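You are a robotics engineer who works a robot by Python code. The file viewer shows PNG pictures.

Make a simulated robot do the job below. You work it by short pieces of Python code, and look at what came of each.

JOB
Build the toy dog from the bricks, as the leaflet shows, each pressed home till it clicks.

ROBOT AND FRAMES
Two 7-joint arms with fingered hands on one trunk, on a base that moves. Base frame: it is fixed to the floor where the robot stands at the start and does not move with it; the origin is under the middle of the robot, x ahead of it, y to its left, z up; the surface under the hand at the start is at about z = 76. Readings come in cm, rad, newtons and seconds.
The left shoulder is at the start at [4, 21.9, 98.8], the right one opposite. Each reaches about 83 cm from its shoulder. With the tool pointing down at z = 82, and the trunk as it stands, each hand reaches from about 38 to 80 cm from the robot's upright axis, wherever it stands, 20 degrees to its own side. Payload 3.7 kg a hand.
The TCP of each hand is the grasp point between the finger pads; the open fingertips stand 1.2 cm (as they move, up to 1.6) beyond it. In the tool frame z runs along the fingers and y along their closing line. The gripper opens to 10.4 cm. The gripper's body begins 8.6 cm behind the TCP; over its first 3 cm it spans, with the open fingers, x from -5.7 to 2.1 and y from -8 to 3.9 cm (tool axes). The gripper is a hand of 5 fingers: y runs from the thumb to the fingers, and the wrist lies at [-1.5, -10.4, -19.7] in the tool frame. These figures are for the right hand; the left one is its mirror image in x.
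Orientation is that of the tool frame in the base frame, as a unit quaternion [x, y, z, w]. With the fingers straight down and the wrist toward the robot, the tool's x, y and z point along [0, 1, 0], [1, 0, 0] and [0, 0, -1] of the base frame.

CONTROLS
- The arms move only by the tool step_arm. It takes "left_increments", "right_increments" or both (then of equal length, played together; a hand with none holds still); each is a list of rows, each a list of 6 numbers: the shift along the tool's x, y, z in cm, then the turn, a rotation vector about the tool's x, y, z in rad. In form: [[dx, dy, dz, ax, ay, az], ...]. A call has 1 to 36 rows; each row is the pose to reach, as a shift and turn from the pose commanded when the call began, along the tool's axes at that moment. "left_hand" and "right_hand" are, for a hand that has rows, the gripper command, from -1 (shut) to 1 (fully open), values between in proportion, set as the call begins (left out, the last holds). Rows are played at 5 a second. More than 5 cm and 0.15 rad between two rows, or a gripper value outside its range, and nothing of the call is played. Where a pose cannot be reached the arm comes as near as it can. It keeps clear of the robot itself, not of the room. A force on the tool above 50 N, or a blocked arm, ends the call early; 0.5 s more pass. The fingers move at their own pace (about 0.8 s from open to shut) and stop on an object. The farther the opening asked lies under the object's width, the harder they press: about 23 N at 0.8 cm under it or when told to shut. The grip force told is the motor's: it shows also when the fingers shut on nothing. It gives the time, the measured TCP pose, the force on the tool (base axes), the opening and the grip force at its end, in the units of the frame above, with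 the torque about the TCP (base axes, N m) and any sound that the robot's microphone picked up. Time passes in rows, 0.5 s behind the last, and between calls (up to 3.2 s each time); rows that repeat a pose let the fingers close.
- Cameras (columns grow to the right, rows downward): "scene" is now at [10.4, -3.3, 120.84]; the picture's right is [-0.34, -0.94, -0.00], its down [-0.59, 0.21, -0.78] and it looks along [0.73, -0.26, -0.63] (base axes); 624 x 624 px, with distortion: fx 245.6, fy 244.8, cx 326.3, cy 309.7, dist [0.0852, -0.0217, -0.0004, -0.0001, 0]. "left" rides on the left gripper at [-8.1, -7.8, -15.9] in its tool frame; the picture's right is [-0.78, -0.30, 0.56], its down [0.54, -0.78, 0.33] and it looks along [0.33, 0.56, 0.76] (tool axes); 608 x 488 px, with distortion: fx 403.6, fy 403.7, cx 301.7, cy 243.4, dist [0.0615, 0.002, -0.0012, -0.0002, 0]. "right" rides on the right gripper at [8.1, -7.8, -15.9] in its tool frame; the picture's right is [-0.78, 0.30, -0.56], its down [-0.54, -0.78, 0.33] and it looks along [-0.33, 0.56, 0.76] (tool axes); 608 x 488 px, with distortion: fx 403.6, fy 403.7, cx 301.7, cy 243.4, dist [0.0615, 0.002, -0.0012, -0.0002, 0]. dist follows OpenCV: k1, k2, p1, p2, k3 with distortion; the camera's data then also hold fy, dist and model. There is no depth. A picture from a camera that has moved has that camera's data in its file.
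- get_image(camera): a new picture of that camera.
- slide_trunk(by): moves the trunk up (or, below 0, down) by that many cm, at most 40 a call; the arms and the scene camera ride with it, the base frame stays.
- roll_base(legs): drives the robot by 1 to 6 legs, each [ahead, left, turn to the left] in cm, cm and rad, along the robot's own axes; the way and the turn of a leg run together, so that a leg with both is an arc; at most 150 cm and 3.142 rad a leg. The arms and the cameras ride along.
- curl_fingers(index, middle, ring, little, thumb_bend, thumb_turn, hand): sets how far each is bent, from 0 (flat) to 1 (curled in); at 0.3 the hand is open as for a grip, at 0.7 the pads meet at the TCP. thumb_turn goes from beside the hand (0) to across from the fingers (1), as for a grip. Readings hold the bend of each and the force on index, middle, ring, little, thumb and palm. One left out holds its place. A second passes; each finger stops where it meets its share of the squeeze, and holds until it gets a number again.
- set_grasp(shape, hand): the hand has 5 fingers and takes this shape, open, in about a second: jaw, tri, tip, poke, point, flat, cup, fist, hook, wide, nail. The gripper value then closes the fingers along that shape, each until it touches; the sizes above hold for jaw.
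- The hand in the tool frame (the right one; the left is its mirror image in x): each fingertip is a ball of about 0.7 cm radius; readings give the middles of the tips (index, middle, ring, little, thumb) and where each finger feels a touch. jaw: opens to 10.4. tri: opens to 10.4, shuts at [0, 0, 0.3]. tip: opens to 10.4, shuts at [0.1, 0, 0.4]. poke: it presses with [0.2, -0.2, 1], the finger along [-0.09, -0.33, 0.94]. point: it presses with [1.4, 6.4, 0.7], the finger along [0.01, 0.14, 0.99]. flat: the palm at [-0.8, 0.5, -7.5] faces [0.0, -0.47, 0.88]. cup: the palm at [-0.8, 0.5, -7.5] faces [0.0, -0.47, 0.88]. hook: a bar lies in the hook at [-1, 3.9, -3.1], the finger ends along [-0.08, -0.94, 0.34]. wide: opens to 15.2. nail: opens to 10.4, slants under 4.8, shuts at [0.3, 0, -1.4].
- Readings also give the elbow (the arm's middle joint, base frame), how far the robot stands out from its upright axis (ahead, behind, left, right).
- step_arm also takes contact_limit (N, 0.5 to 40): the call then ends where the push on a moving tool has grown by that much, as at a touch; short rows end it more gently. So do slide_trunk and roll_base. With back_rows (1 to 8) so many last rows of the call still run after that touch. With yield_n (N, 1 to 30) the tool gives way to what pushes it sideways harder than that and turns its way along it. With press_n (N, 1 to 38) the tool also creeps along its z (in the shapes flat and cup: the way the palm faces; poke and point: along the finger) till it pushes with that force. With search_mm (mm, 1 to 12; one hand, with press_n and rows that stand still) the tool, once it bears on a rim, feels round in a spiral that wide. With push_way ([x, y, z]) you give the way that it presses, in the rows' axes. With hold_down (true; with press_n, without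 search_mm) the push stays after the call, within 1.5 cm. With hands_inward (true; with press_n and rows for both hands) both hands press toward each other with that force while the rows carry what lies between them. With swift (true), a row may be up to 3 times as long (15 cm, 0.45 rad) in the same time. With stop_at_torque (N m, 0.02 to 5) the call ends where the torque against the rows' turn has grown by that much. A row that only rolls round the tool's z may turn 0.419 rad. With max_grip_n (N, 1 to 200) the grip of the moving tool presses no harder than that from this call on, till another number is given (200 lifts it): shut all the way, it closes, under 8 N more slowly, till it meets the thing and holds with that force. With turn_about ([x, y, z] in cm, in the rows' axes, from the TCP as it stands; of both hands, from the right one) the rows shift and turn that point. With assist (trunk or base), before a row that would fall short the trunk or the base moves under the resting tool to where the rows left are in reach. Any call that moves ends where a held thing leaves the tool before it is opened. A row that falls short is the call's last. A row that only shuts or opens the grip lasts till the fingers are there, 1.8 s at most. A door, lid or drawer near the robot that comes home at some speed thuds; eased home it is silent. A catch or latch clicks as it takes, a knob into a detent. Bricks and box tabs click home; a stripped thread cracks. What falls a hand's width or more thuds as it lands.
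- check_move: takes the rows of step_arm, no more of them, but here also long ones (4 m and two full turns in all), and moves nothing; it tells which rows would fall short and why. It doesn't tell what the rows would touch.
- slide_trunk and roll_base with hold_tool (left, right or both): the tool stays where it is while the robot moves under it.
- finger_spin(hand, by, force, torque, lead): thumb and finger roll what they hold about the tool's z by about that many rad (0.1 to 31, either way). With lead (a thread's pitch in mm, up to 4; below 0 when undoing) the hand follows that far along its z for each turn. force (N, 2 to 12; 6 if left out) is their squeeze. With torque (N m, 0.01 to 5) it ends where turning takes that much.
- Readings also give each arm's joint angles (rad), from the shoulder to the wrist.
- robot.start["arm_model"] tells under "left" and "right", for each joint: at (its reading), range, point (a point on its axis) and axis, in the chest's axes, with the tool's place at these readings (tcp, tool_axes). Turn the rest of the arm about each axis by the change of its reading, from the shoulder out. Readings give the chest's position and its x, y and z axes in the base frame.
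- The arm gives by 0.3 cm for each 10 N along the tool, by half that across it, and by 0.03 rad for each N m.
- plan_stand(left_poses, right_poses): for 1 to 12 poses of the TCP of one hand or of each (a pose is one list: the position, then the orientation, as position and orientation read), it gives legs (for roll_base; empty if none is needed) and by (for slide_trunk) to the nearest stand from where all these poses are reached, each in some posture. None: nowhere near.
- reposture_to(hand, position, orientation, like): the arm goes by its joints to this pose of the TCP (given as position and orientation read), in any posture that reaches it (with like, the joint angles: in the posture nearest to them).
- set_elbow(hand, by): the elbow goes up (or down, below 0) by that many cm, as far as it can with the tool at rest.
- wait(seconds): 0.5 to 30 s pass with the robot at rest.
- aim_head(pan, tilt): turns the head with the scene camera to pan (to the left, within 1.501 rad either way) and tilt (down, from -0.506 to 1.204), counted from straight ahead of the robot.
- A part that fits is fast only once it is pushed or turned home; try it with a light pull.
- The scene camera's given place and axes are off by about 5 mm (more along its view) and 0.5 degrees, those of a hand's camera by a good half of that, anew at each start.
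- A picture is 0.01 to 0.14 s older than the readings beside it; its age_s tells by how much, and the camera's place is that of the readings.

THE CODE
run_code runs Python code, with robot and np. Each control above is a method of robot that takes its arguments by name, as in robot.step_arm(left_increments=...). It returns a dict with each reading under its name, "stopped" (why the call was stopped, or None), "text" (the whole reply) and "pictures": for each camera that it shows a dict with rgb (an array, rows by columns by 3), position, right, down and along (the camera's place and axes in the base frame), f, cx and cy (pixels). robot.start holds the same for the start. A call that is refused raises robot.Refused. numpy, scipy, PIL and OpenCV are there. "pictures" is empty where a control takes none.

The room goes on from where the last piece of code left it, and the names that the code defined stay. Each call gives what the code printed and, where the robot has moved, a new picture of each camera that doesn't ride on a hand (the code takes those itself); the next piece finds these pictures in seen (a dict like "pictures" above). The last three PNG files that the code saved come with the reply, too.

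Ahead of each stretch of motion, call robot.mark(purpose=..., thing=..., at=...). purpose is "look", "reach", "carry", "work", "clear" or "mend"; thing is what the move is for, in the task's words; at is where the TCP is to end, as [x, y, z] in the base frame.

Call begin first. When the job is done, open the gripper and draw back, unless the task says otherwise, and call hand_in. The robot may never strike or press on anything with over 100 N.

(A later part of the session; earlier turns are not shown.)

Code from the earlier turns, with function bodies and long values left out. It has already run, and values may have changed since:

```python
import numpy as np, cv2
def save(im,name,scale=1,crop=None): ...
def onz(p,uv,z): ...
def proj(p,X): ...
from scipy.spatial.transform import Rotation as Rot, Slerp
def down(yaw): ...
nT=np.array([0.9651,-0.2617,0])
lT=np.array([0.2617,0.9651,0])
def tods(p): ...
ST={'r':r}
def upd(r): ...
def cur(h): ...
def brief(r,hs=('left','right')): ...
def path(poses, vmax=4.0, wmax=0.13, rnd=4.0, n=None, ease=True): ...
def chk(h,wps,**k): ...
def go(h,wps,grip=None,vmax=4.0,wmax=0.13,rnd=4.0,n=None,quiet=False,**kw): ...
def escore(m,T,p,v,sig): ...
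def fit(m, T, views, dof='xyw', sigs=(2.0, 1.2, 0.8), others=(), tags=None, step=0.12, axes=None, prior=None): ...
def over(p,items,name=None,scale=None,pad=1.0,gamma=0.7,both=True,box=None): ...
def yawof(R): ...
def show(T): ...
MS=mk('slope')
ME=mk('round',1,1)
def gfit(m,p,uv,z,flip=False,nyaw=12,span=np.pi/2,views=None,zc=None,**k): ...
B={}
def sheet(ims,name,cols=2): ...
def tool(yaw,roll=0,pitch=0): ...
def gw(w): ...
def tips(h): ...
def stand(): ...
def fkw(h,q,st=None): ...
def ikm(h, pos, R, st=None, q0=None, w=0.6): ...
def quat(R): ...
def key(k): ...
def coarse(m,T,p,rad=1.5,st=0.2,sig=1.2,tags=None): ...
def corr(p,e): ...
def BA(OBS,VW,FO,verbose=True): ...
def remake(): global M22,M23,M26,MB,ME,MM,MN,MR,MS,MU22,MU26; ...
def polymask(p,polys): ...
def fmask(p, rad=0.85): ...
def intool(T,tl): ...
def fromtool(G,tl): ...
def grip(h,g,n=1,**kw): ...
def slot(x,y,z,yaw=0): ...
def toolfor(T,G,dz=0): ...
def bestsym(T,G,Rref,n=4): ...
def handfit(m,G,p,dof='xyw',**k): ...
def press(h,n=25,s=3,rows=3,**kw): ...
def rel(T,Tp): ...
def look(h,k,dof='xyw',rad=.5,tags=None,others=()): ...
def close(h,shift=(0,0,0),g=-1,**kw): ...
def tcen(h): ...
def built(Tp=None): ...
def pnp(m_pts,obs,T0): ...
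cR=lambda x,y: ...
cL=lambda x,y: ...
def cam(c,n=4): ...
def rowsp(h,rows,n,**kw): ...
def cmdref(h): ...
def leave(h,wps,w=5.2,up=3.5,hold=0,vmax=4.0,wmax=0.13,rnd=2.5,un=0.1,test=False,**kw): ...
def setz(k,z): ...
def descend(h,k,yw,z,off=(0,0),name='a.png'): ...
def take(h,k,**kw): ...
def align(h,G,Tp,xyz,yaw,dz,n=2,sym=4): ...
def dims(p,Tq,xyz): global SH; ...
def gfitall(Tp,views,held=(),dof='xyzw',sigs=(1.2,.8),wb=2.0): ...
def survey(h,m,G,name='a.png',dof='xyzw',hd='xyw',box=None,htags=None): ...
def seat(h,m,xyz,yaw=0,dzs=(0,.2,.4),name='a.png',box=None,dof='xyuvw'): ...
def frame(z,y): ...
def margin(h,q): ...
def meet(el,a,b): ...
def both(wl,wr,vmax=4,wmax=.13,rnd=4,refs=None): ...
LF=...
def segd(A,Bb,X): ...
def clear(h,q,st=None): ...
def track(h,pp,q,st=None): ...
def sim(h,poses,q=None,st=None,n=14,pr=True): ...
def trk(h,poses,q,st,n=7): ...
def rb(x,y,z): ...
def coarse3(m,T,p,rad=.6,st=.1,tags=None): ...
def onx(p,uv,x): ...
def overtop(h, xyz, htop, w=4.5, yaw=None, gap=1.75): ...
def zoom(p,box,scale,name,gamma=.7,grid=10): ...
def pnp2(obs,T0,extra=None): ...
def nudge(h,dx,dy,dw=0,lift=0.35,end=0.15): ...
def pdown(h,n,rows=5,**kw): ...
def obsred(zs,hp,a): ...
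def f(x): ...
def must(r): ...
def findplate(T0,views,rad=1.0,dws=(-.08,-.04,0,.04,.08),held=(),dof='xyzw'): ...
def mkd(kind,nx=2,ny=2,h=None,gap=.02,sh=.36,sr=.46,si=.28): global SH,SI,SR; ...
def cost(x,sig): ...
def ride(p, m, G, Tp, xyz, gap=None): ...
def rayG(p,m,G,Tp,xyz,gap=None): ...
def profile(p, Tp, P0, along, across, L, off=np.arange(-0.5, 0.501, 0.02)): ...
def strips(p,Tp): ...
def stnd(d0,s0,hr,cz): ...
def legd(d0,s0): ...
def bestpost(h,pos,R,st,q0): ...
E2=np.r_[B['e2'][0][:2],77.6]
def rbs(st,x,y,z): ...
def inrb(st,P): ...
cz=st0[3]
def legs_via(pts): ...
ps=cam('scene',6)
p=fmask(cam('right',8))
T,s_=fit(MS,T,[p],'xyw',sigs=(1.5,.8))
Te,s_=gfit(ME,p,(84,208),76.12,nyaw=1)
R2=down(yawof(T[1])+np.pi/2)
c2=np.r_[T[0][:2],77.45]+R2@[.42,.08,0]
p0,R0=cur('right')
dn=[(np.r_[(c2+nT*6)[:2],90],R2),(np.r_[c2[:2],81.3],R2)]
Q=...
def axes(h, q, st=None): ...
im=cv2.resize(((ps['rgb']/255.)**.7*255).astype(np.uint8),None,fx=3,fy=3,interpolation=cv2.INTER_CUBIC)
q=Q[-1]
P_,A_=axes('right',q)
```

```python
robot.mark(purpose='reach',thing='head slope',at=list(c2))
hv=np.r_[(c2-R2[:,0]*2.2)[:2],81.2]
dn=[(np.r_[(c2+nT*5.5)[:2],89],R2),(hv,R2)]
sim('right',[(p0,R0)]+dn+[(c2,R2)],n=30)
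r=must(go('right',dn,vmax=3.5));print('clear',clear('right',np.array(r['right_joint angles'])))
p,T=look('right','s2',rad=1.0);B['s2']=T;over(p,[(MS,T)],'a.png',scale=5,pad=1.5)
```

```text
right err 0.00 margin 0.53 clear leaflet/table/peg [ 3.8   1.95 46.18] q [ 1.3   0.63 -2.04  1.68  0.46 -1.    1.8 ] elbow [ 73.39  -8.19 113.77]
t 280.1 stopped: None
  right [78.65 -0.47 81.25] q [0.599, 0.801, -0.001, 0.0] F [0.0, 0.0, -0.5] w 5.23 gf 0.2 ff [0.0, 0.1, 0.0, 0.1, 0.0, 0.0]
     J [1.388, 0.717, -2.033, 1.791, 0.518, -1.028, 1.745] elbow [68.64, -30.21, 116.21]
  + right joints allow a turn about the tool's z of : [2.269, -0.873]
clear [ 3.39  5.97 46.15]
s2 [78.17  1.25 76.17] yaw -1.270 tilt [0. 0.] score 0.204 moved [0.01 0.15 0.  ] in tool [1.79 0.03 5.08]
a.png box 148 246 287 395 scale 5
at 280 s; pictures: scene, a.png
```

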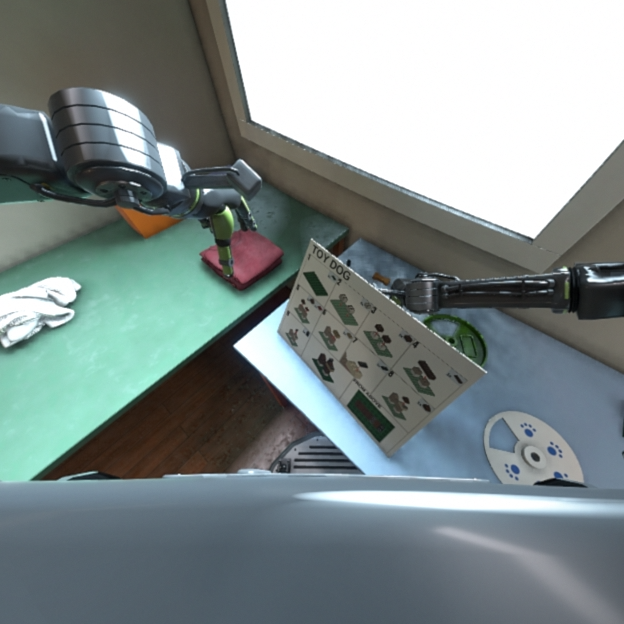

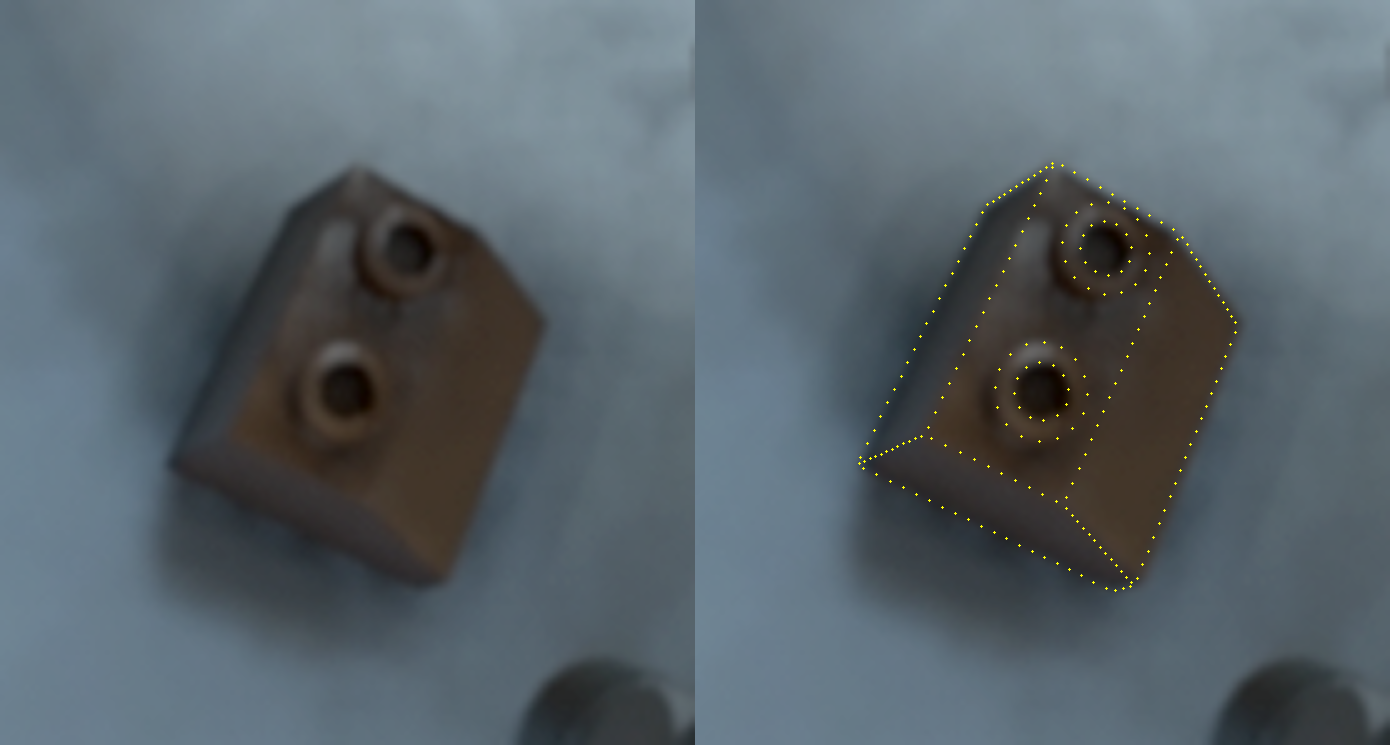

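```python
R2=down(yawof(T[1])+np.pi/2);c2=np.r_[T[0][:2],77.5]+R2@[.40,.1,0]
r=must(go('right',[(c2-R2[:,0]*.8+[0,0,1.2],R2),(c2,R2)],vmax=1.7,rnd=1.0));print('clear',clear('right',np.array(r['right_joint angles'])))
p,T=look('right','s2',rad=.3);B['s2']=T;over(p,[(MS,T)],'a.png',scale=4,pad=2.5);print(tips('right'),show(intool(T,cur('right'))))
```

```text
t 281.5 stopped: None
  right [78.15  1.16 77.29] q [0.592, 0.806, 0.0, -0.001] F [-0.5, 0.1, 0.2] w 5.23 gf 0.1 ff [0.1, 0.1, 0.0, 0.0, 0.0, 0.0]
     J [1.302, 0.63, -2.04, 1.682, 0.452, -0.991, 1.796] elbow [68.44, -27.53, 113.83]
  + right joints allow a turn about the tool's z of : [2.443, -1.047]
clear [ 4.03  2.07 46.39]
s2 [78.14  1.22 76.17] yaw -1.258 tilt [0. 0.] score 0.202 moved [-0.03 -0.02  0.  ] in tool [0.06 0.01 1.12]
a.png box 183 214 380 431 scale 4
[[ 0.84  3.26  0.39]
 [-0.95  3.32  0.4 ]
 [-2.49 -0.69 -5.51]
 [-3.69 -0.74 -6.22]
 [ 0.07 -3.43  0.28]] [0.06 0.01 1.12] yaw 3.132 tilt [ 0. -0.]
at 281 s; pictures: scene, a.png
```

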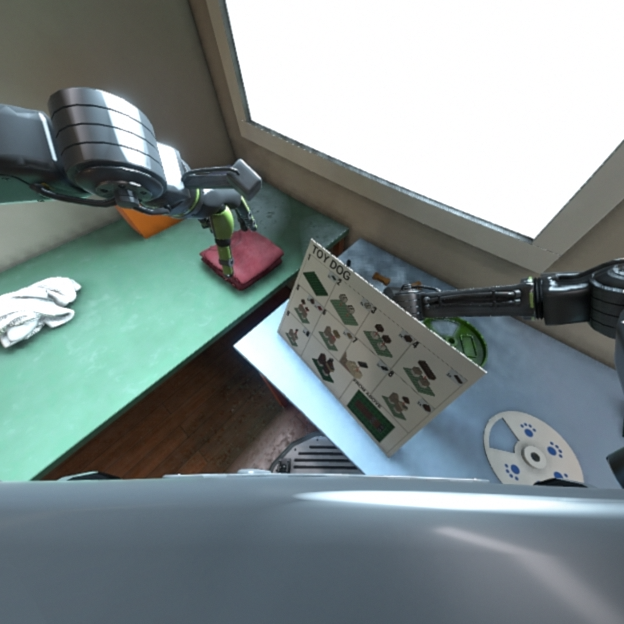

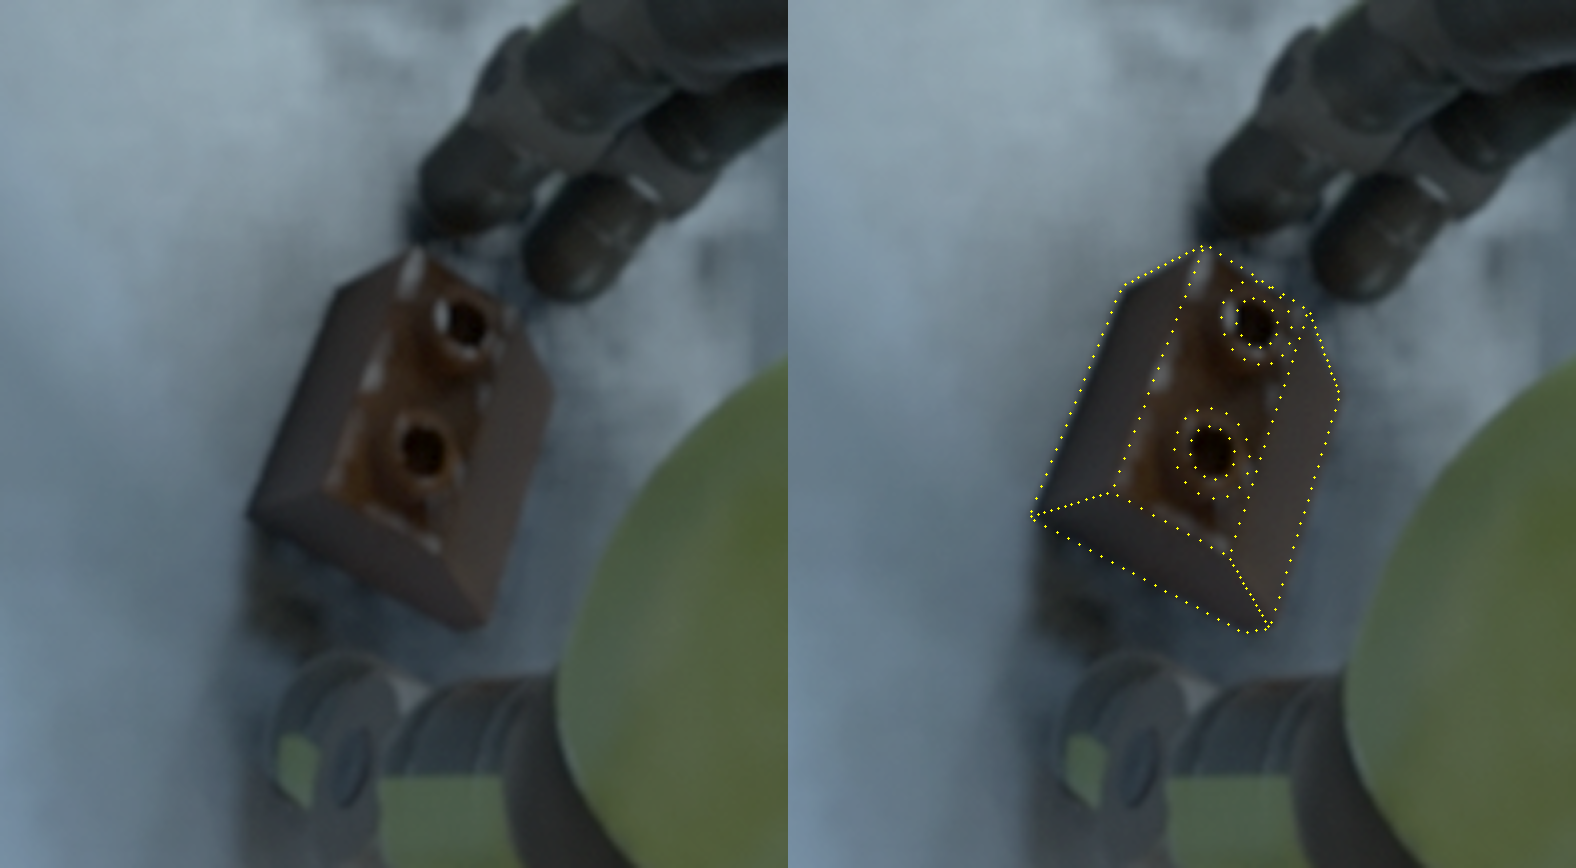

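```python
r=upd(robot.step_arm(right_increments=[[.42,0,-.15,0,0,-.01]]));brief(r,['right']);must(r)
p,T=look('right','s2',rad=.3);B['s2']=T;g_=intool(T,cur('right'))[0]
assert -.7<g_[0]<-.15 and abs(g_[1])<.4 and 1.05<g_[2]<1.6
Gs=take('right','s2');must(ST['r']);print(tips('right'))
p=fmask(cam('right',6));Gs,Th,s_=handfit(MS,Gs,p,'xyw');print(show(Gs),s_);over(p,[(MS,Th)],'a.png',scale=4,pad=2.5)
```

```text
t 282.1 stopped: None
  right [78.11  1.72 77.51] q [0.588, 0.809, -0.001, 0.0] F [1.6, -0.2, 0.3] w 5.23 gf 0.1 ff [0.0, 0.0, 0.0, 0.0, 0.1, 0.0]
     J [1.304, 0.623, -2.039, 1.677, 0.457, -0.99, 1.787] elbow [68.75, -27.49, 114.11]
  + right joints allow a turn about the tool's z of : [2.443, -1.047]
s2 [78.25  1.37 76.17] yaw -1.259 tilt [0. 0.] score 0.203 moved [0.11 0.14 0.  ] in tool [-0.38  0.03  1.34]
t 283.8 stopped: None
  right [78.11  1.72 77.54] q [0.588, 0.809, 0.0, 0.0] F [0.0, -0.1, 0.0] w 2.35 gf 23.1 ff [11.1, 10.0, 0.1, 0.1, 21.1, 0.1]
     J [1.304, 0.623, -2.039, 1.679, 0.457, -0.991, 1.787] elbow [68.75, -27.49, 114.11]
  + left_mean force : [0.16, -0.07, -0.21]
  + right_mean force : [0.04, -0.08, 0.03]
  + right_touch : [[0.88, 1.39, 0.45], [-0.78, 1.55, 0.26], None, None, [-0.03, -1.73, 0.32]]
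  + right joints allow a turn about the tool's z of : [2.443, -1.047]
G [-0.39  0.02  1.37] yaw 3.085 touch centre -0.13
[[ 1.03  1.77  0.41]
 [-0.8   1.93  0.29]
 [-2.49 -0.66 -5.92]
 [-3.62 -0.81 -6.65]
 [ 0.06 -2.22  0.29]]
[-0.39  0.02  1.37] yaw 3.085 tilt [0. 0.] 0.18242647602458573
a.png box 191 223 381 433 scale 4
at 284 s; pictures: scene, a.png
```

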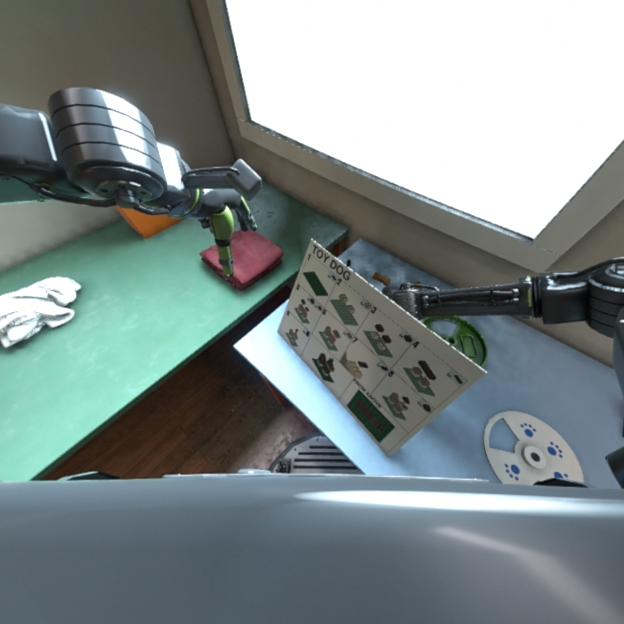

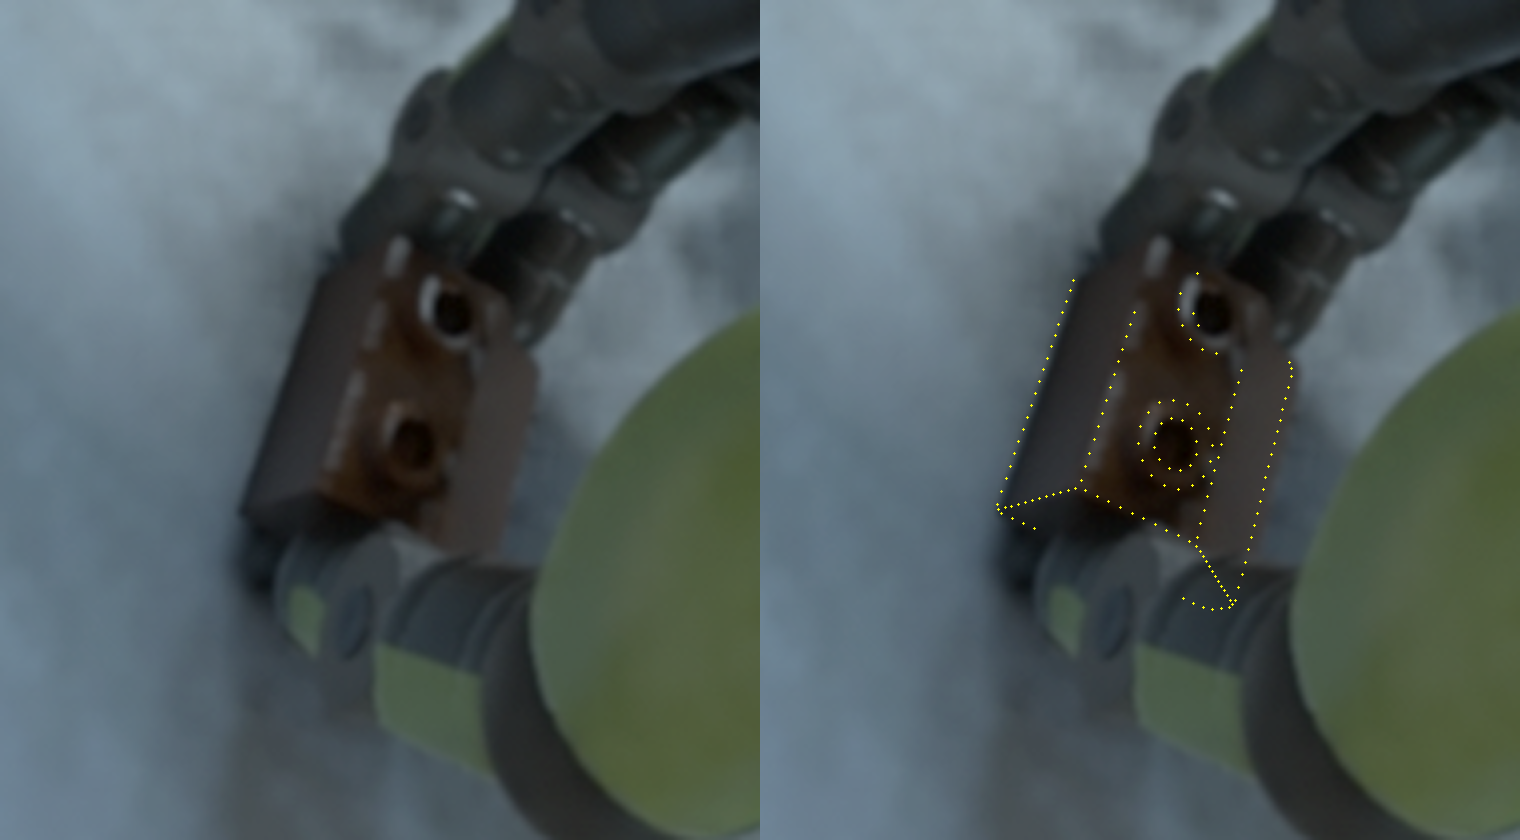

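```python
p0,R0=cur('right');up=[(p0+[0,0,1.2],R0),(np.r_[(p0+nT*5.5-lT*1.5)[:2],85.5],R0),(np.r_[(p0+nT*6)[:2],109.5],R0)]
robot.mark(purpose='carry',thing='head slope',at=list(up[-1][0]))
sim('right',[(p0,R0)]+up,n=30)
r=must(go('right',up,vmax=3.8,rnd=2.5));assert r['right_gripper_width']>2
print('chassis',[inrb(stand(),onz(ps,uv,20)[0]).round(1) for uv in[(320,432),(305,436),(280,455),(270,470)]],'leg',tods(onz(ps,(284,406),0)[0]))
stB=stnd(25,15,-.3,cz);L=legs_via([stB[:3]]);print(L)
robot.mark(purpose='reach',thing='far black ear',at=list(E2))
r=upd(robot.roll_base(legs=L));brief(r);print(r['robot x, y, heading'],stB,stand());must(r)
ps=cam('scene',6);im=((ps['rgb']/255.)**.7*255).astype(np.uint8).copy();im=cv2.resize(im,None,fx=2,fy=2,interpolation=cv2.INTER_CUBIC)
for u in proj(ps,LF[::3]): cv2.circle(im,(int(u[0]*2+.5),int(u[1]*2+.5)),1,(255,0,0),-1)
save(im[:1000],'a.png')
p=cam('left',6);save(((p['rgb']/255.)**.7*255).astype(np.uint8),'b.png',1)
```

```text
right err 0.00 margin 0.53 clear leaflet/table/peg [ 3.8   2.84 46.54] q [ 1.97  0.81 -1.86  1.79  1.24 -1.23  1.19] elbow [ 73.35 -14.19 130.29]
t 286.4 stopped: None
  right [ 83.61  -0.02 109.32] q [0.588, 0.809, -0.001, 0.0] F [-0.4, 0.1, 0.6] w 2.33 gf 22.8 ff [11.9, 9.6, 0.0, 0.0, 21.7, 0.0]
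     J [1.991, 0.805, -1.878, 1.803, 1.253, -1.234, 1.204] elbow [66.88, -33.25, 129.99]
  + right_touch : [[0.89, 1.41, 0.32], [-0.98, 1.44, 0.27], None, None, [-0.01, -1.76, 0.31]]
  + right joints allow a turn about the tool's z of : [2.269, -2.443]
chassis [array([25.4,  2.9, 20. ]), array([23.8,  9.3, 20. ]), array([17. , 19.2, 20. ]), array([12. , 22.6, 20. ])] leg [40.95 45.54  0.  ]
[[2.4852298088060487, 14.016830084068275, -1.0138]]
t 289.3 stopped: None
  left [ 73.8   -1.21 109.64] q [0.897, 0.443, 0.001, 0.0] F [0.5, 1.1, -1.1] w 10.24 gf 0.1 ff [0.0, 0.0, 0.0, 0.0, 0.0, 0.1]
     J [2.007, 0.918, -1.766, 2.227, -1.883, 1.311, -1.868] elbow [72.05, 35.31, 129.67]
  right [ 63.93 -38.36 109.28] q [0.905, 0.425, 0.0, -0.001] F [0.2, 0.3, -0.1] w 2.23 gf 23.5 ff [12.0, 9.5, 0.1, 0.0, 21.5, 0.0]
     J [1.991, 0.806, -1.878, 1.805, 1.251, -1.232, 1.206] elbow [26.75, -41.93, 130.41]
  + right_touch : [[0.92, 1.41, 0.41], [-0.9, 1.5, 0.39], None, None, [0.15, -1.69, 0.28]]
[28.07, 8.13, -0.562] [np.float64(28.052999999999997), np.float64(7.934), -0.5648, 121.73] [28.46, 8.38, -0.562, 121.49]
at 289 s; pictures: scene, a.png, b.png
```

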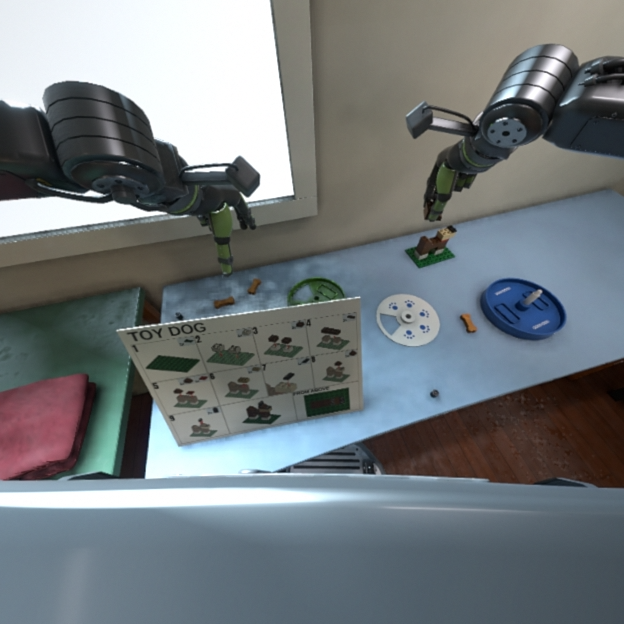

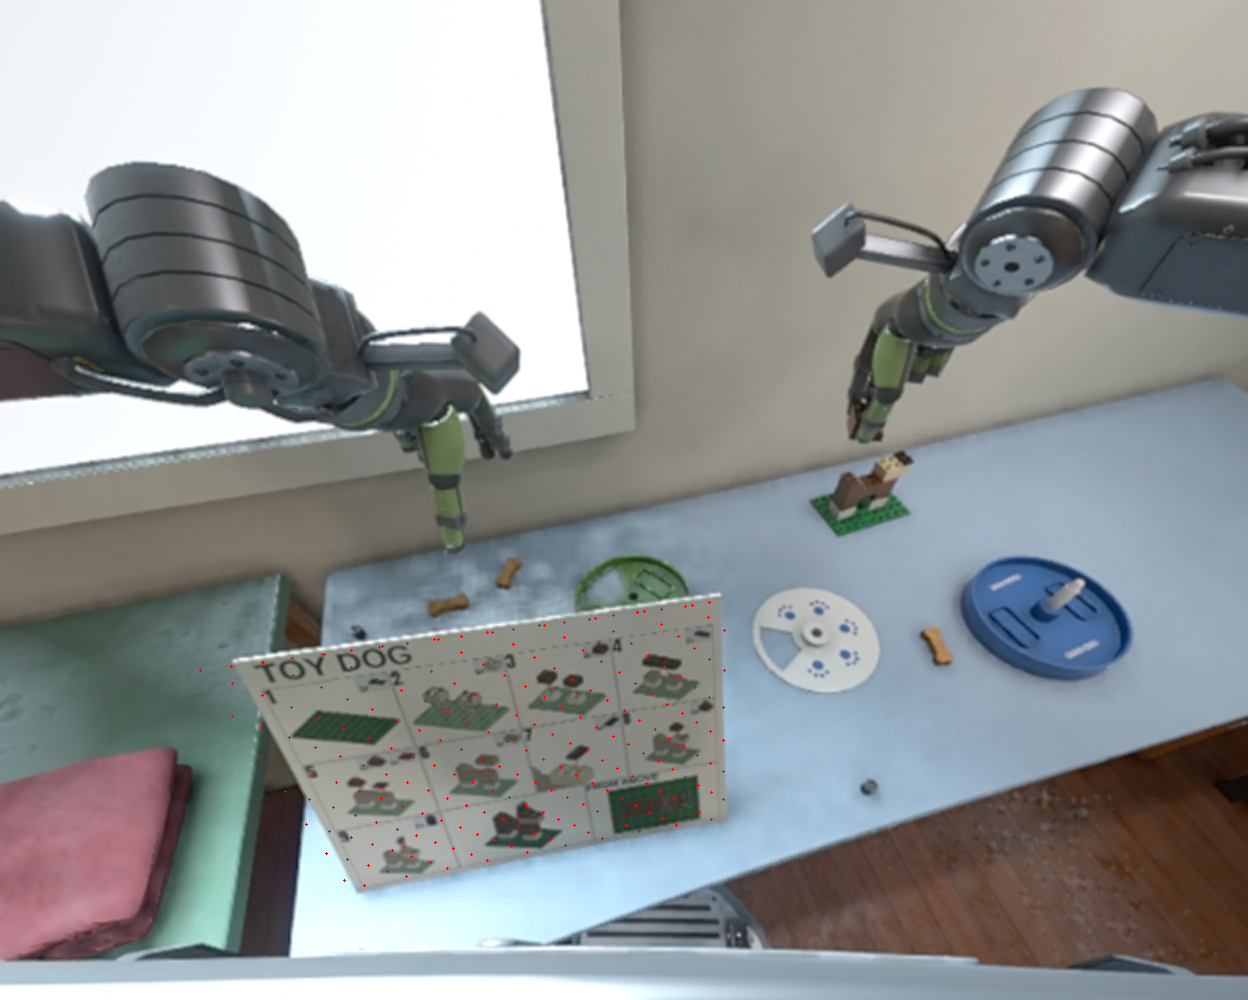

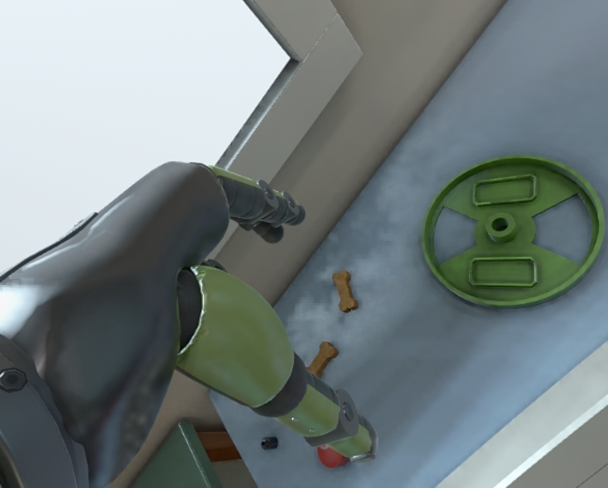

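```python
p=fmask(p);Te,s_=gfit(ME,p,(269,442),76.12,nyaw=1);print(show(Te),s_,show(B['e2']));B['e2']=Te
Re=down(-.5);ce=np.r_[Te[0][:2],77.77]-Re@[0,.15,0];pl,Rl=cur('left')
robot.mark(purpose='reach',thing='far black ear',at=list(ce))
dl=[(np.r_[(ce+nT*.5-lT*4)[:2],107],Re),(np.r_[(ce+nT*.5)[:2],90],Re),(ce+[0,0,3.8],Re)]
pp=path([(pl,Rl)]+dl+[(ce,Re)],n=20,ease=False,rnd=8);e,m_,Q=track('left',pp,np.array(ST['r']['left_joint angles']))
print(e,m_,[(tuple(tods(x[0]).round(0)),round(clear('left',q_)[0],1)) for x,q_ in zip(pp,Q)][::2]);cl=min(clear('left',q_)[0] for q_ in Q);print(cl)
ck=chk('left',dl+[(ce,Re)],rnd=8)
if 'every row' in ck['text'] and cl>4:
    r=must(go('left',dl,grip=gw(3.4),rnd=8,vmax=3.8));print('clear',clear('left',np.array(r['left_joint angles'])))
    p,T=look('left','e2',dof='xy',rad=.8);B['e2']=T;over(p,[(ME,T)],'a.png',scale=7,pad=2.0,gamma=.5);print(tips('left'))
```

```text
[93.15 19.6  76.12] yaw -1.407 tilt [0. 0.] 0.33179596028120895 [93.13 19.31 76.12] yaw 0.023 tilt [0. 0.]
9.84139059158222e-05 0.29810881497751973 [((np.float64(73.0), np.float64(20.0), np.float64(109.0)), np.float64(13.1)), ((np.float64(76.0), np.float64(25.0), np.float64(109.0)), np.float64(14.3)), ((np.float64(79.0), np.float64(30.0), np.float64(108.0)), np.float64(15.7)), ((np.float64(82.0), np.float64(34.0), np.float64(108.0)), np.float64(17.1)), ((np.float64(84.0), np.float64(38.0), np.float64(106.0)), np.float64(17.2)), ((np.float64(85.0), np.float64(40.0), np.float64(102.0)), np.float64(15.9)), ((np.float64(85.0), np.float64(42.0), np.float64(97.0)), np.float64(12.5)), ((np.float64(85.0), np.float64(43.0), np.float64(90.0)), np.float64(9.4)), ((np.float64(85.0), np.float64(43.0), np.float64(86.0)), np.float64(7.8)), ((np.float64(85.0), np.float64(43.0), np.float64(80.0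)), np.float64(6.8))]
6.4957050439885275
16 rows: every row is in reach
left fingertips at the last pose, as now bent (base frame): [[97.7, 16.0, 77.4], [98.4, 17.6, 77.3], [93.4, 22.2, 83.2], [94.0, 23.2, 83.9], [87.7, 22.5, 77.5]]
t 293.6 stopped: None
  left [93.1  19.65 81.48] q [0.859, 0.512, -0.002, 0.0] F [0.3, 0.8, 0.0] w 3.37 gf 0.1 ff [0.0, 0.1, 0.0, 0.1, 0.1, 0.1]
     J [1.374, 1.241, -2.002, 1.567, -2.279, 0.426, -2.204] elbow [68.46, 43.4, 118.48]
  + right_touch : [[0.88, 1.38, 0.37], [-0.96, 1.53, 0.36], None, None, [0.0, -1.71, 0.28]]
  + left joints allow a turn about the tool's z of : [0.0, -2.793]
clear [ 7.04  6.23 90.51]
e2 [93.13 19.63 76.12] yaw -1.407 tilt [0. 0.] score 0.305 moved [-0.01  0.03  0.  ] in tool [0.02 0.05 5.36]
a.png box 309 290 386 361 scale 7
[[-1.    2.39  0.43]
 [ 0.91  2.3   0.4 ]
 [ 2.4  -0.7  -5.44]
 [ 3.61 -0.96 -6.22]
 [ 0.03 -2.56  0.34]]
at 294 s; pictures: scene, a.png
```

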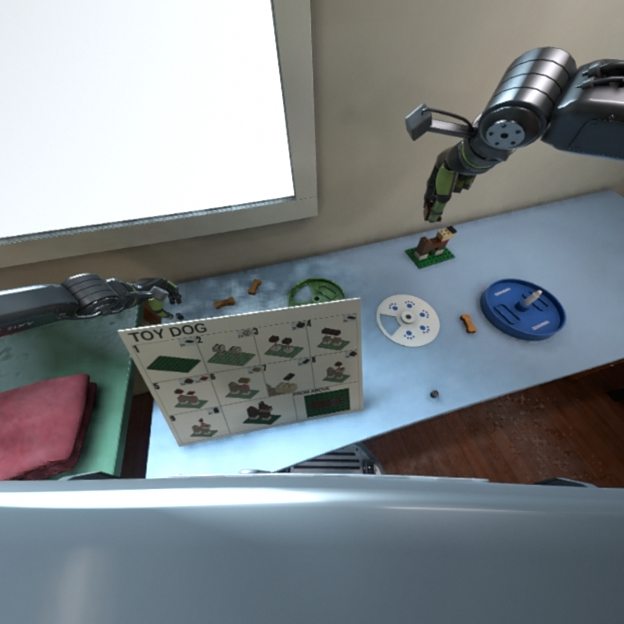

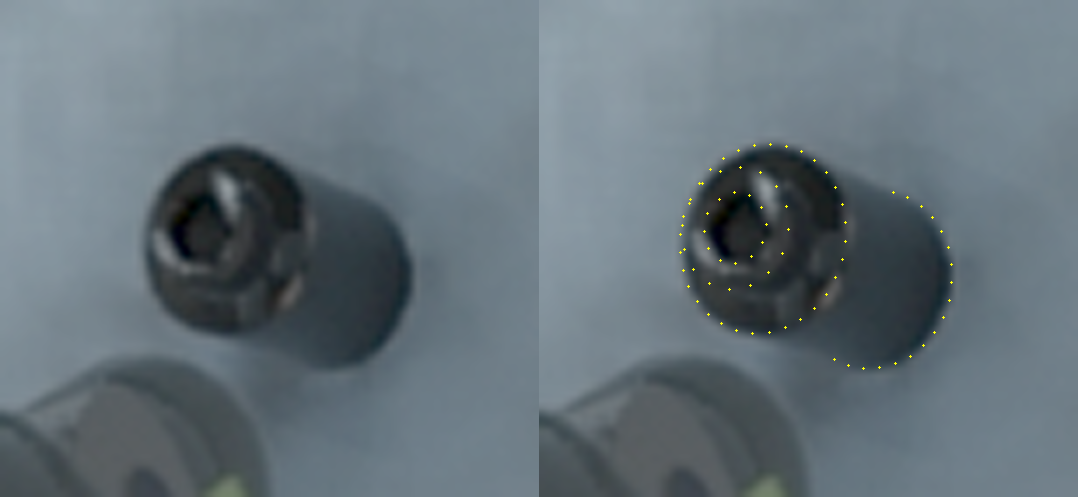

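```python
ce=np.r_[T[0][:2],77.75]-Re@[-.03,.1,0]
r=must(go('left',[(ce+[0,0,2.0],Re),(ce,Re)],vmax=1.7,rnd=1.0))
p,T=look('left','e2',dof='xy',rad=.3);B['e2']=T;over(p,[(ME,T)],'a.png',scale=5,box=(240,230,410,400),gamma=.5);print(tips('left'))
```

```text
t 295.0 stopped: None
  left [93.04 19.66 77.62] q [0.861, 0.508, 0.0, -0.002] F [0.5, 0.1, 0.1] w 3.37 gf 0.0 ff [0.1, 0.1, 0.1, 0.0, 0.0, 0.0]
     J [1.286, 1.176, -2.014, 1.48, -2.409, 0.349, -2.073] elbow [69.24, 42.54, 117.22]
  + right_touch : [[0.76, 1.37, 0.4], [-0.85, 1.57, 0.32], None, None, [0.0, -1.75, 0.3]]
  + left joints allow a turn about the tool's z of : [0.175, -2.618]
e2 [92.99 19.43 76.12] yaw -1.407 tilt [0. 0.] score 0.305 moved [-0.14 -0.2   0.  ] in tool [-0.23  0.08  1.5 ]
a.png box 240 230 410 400 scale 5
[[-1.    2.39  0.43]
 [ 0.91  2.3   0.4 ]
 [ 2.4  -0.7  -5.44]
 [ 3.61 -0.96 -6.22]
 [ 0.03 -2.56  0.34]]
at 295 s; pictures: scene, a.png
```

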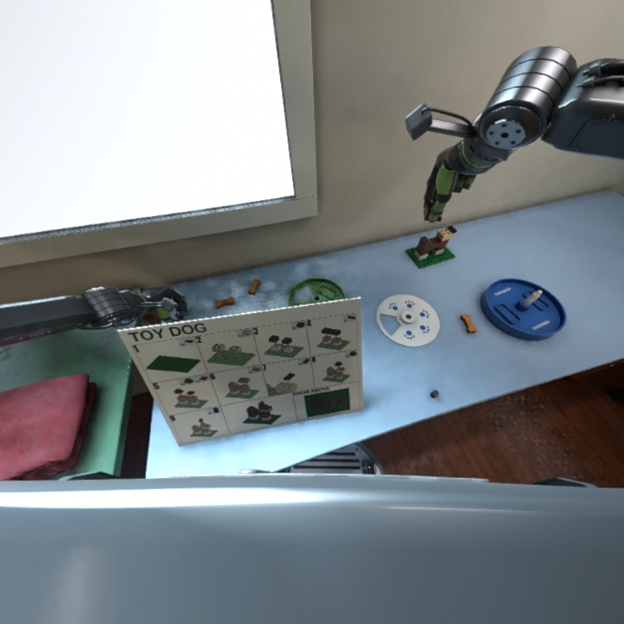

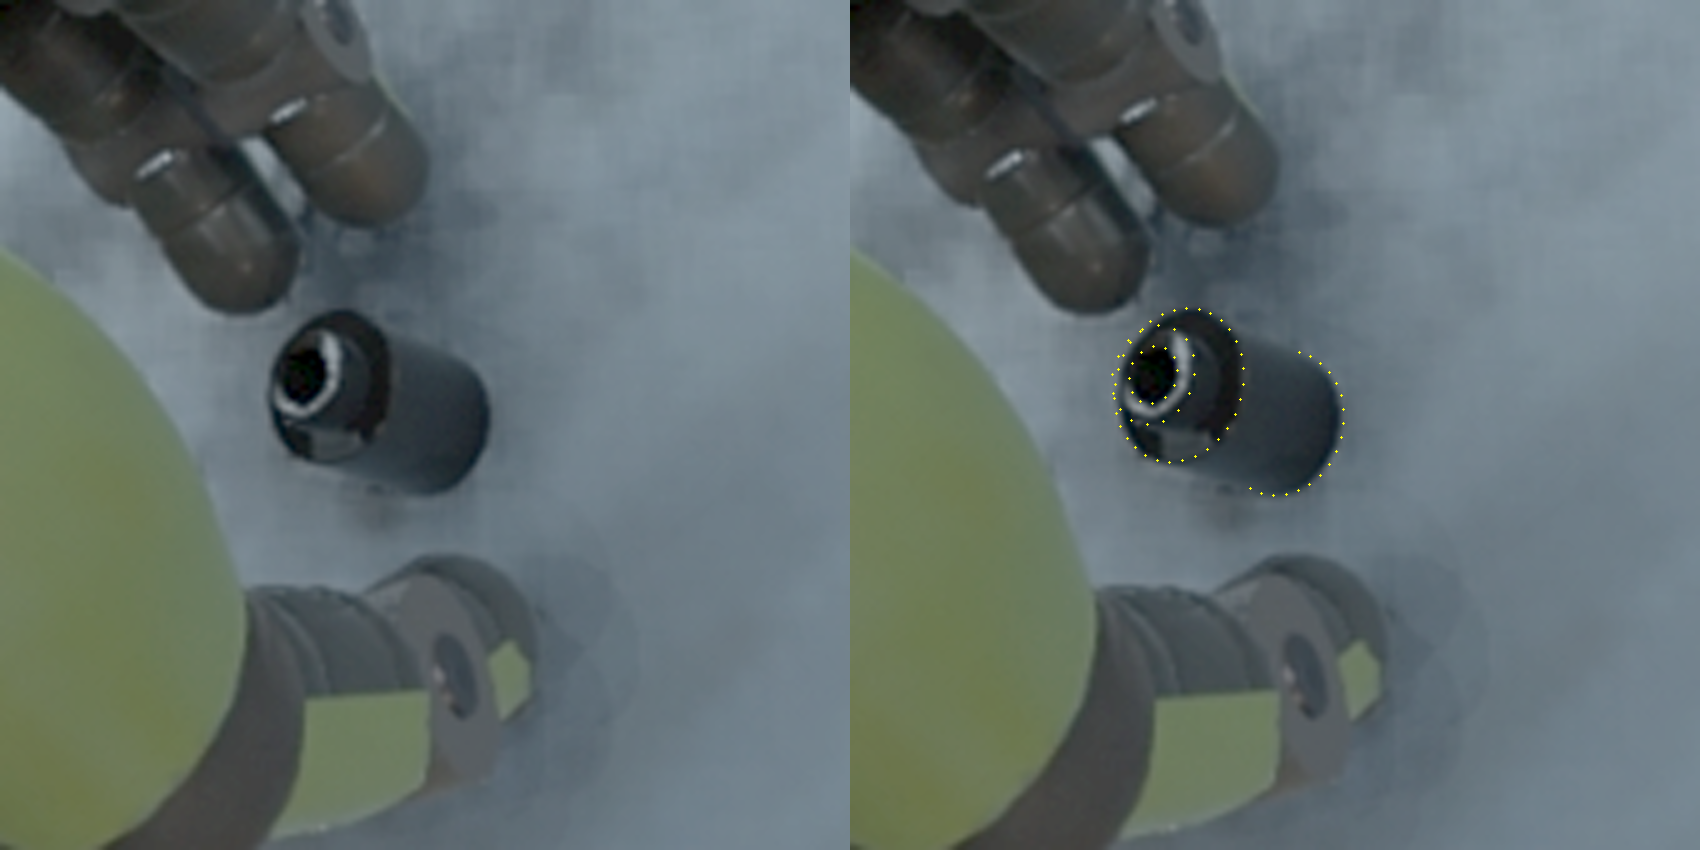

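```python
r=upd(robot.step_arm(left_increments=[[-.13,0,0,0,0,0]]*6,left_hand=-1,max_grip_n=7.5));brief(r,['left']);must(r);print(tips('left'))
p=fmask(cam('left',8));Ge,Th,s_=handfit(ME,intool(B['e2'],cur('left')),p,'xy');print(show(Ge),s_);over(p,[(ME,Th)],'a.png',scale=6,box=(250,250,390,380),gamma=.5)
```

```text
t 296.6 stopped: None
  left [93.09 19.6  77.8 ] q [0.861, 0.508, 0.0, -0.003] F [-1.5, -0.7, -1.0] w 1.01 gf 4.4 ff [0.2, 0.3, 0.0, 0.0, 0.2, 0.0]
     J [1.288, 1.176, -2.012, 1.485, -2.41, 0.356, -2.072] elbow [69.45, 42.19, 117.1]
  + left_mean force : [-0.06, 0.23, 0.15]
  + left_touch : [None, None, None, None, [0.11, -0.74, 0.33]]
  + right_mean force : [0.0, 0.17, 0.1]
  + right_touch : [[0.82, 1.37, 0.38], [-0.9, 1.52, 0.39], None, None, [-0.03, -1.67, 0.3]]
  + left joints allow a turn about the tool's z of : [0.175, -2.618]
[[-0.96  0.64  0.45]
 [ 0.89  1.33  0.45]
 [ 2.4  -0.7  -5.44]
 [ 3.61 -0.96 -6.22]
 [ 0.01 -1.57  0.31]]
[ 0.04 -0.01  1.68] yaw 2.473 tilt [ 0.   -0.01] 0.3085872443279517
a.png box 250 250 390 380 scale 6
at 297 s; pictures: scene, a.png
```

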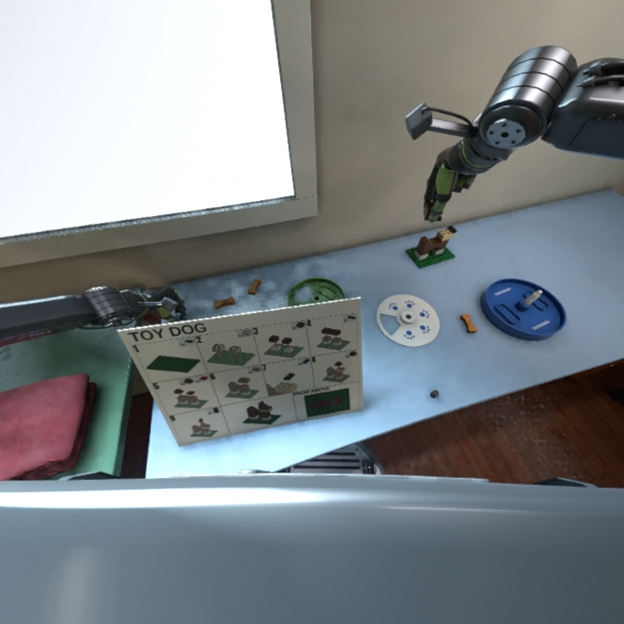

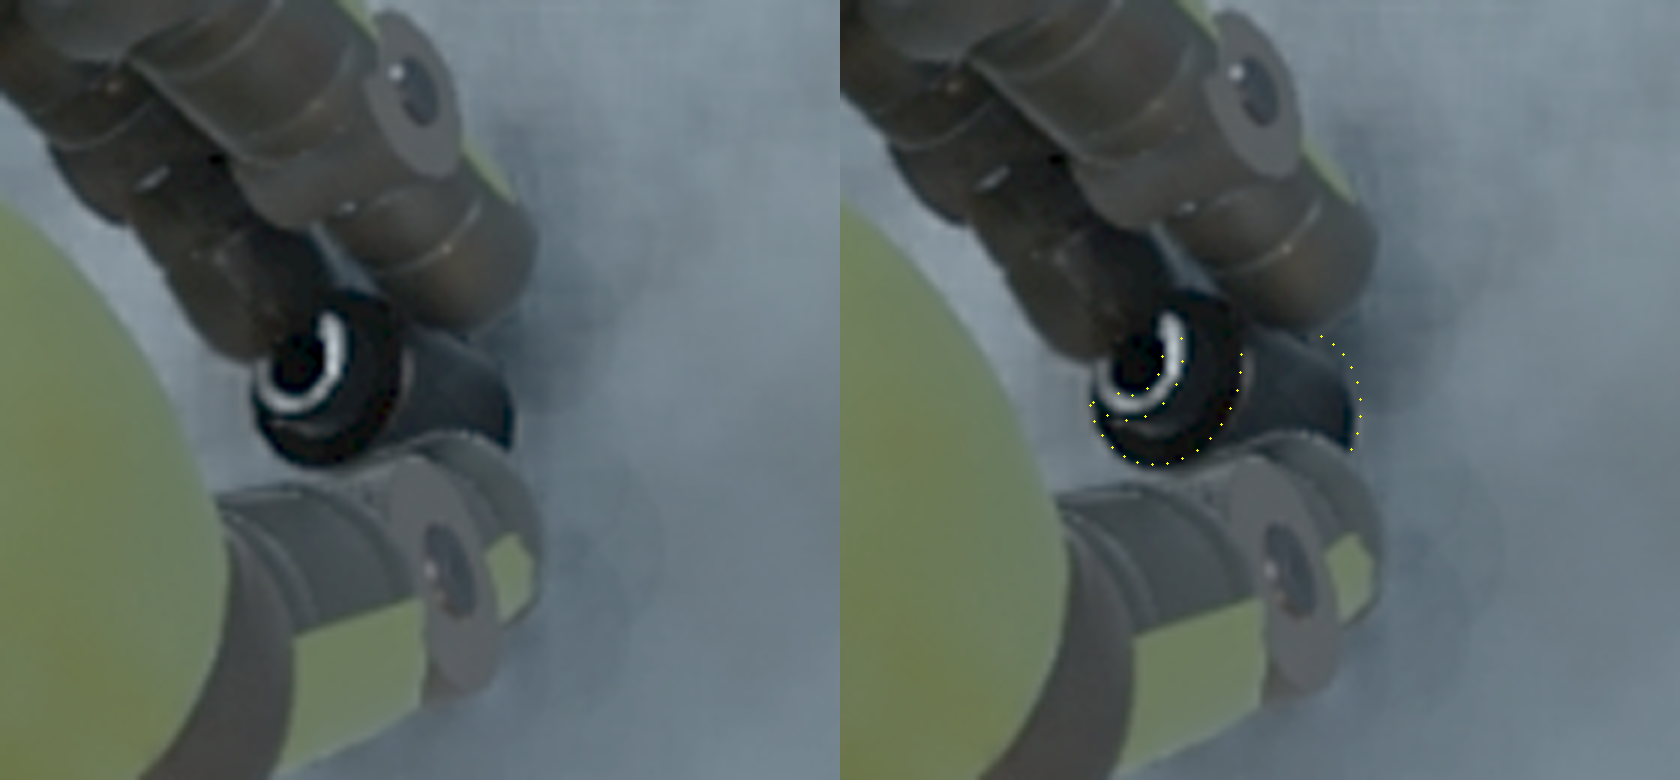

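```python
robot.mark(purpose='carry',thing='far black ear',at=list(ce+[0,0,32]))
r=upd(robot.step_arm(left_increments=[[0,0,-z,0,0,0] for z in(0,.3,1.0,1.8)]));brief(r,['left']);must(r);print(tips('left'))
p=fmask(cam('left',8));Ge,Th,s_=handfit(ME,Ge,p,'xy');print(show(Ge),s_);G6,Th6,s6=handfit(ME,Ge,p,'xyuv');print(show(G6),s6);over(p,[(ME,Th)],'a.png',scale=6,box=(250,250,390,380),gamma=.5)
```

```text
t 297.9 stopped: None
  left [92.87 19.6  79.61] q [0.861, 0.508, 0.0, -0.003] F [-0.6, 0.2, -0.6] w 0.76 gf 6.7 ff [1.0, 3.2, 0.1, 0.0, 3.8, 0.0]
     J [1.342, 1.206, -2.025, 1.534, -2.358, 0.391, -2.124] elbow [68.77, 42.91, 117.82]
  + left_touch : [[-0.28, 0.21, 0.34], [0.72, 0.64, 0.22], None, None, [0.11, -0.81, 0.2]]
  + right_touch : [[0.78, 1.36, 0.41], [-0.93, 1.54, 0.37], None, None, [0.04, -1.7, 0.36]]
  + left joints allow a turn about the tool's z of : [0.175, -2.618]
[[-0.9   0.47  0.31]
 [ 0.82  1.02  0.27]
 [ 2.5  -0.54 -6.37]
 [ 3.55 -0.72 -7.13]
 [-0.07 -1.08  0.26]]
[0.16 0.04 1.68] yaw 2.473 tilt [ 0.   -0.01] 0.3231767603260257
[ 0.13 -0.2   1.66] yaw 2.482 tilt [0.04 0.22] 0.30001649644510375
a.png box 250 250 390 380 scale 6
at 298 s; pictures: scene, a.png
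```

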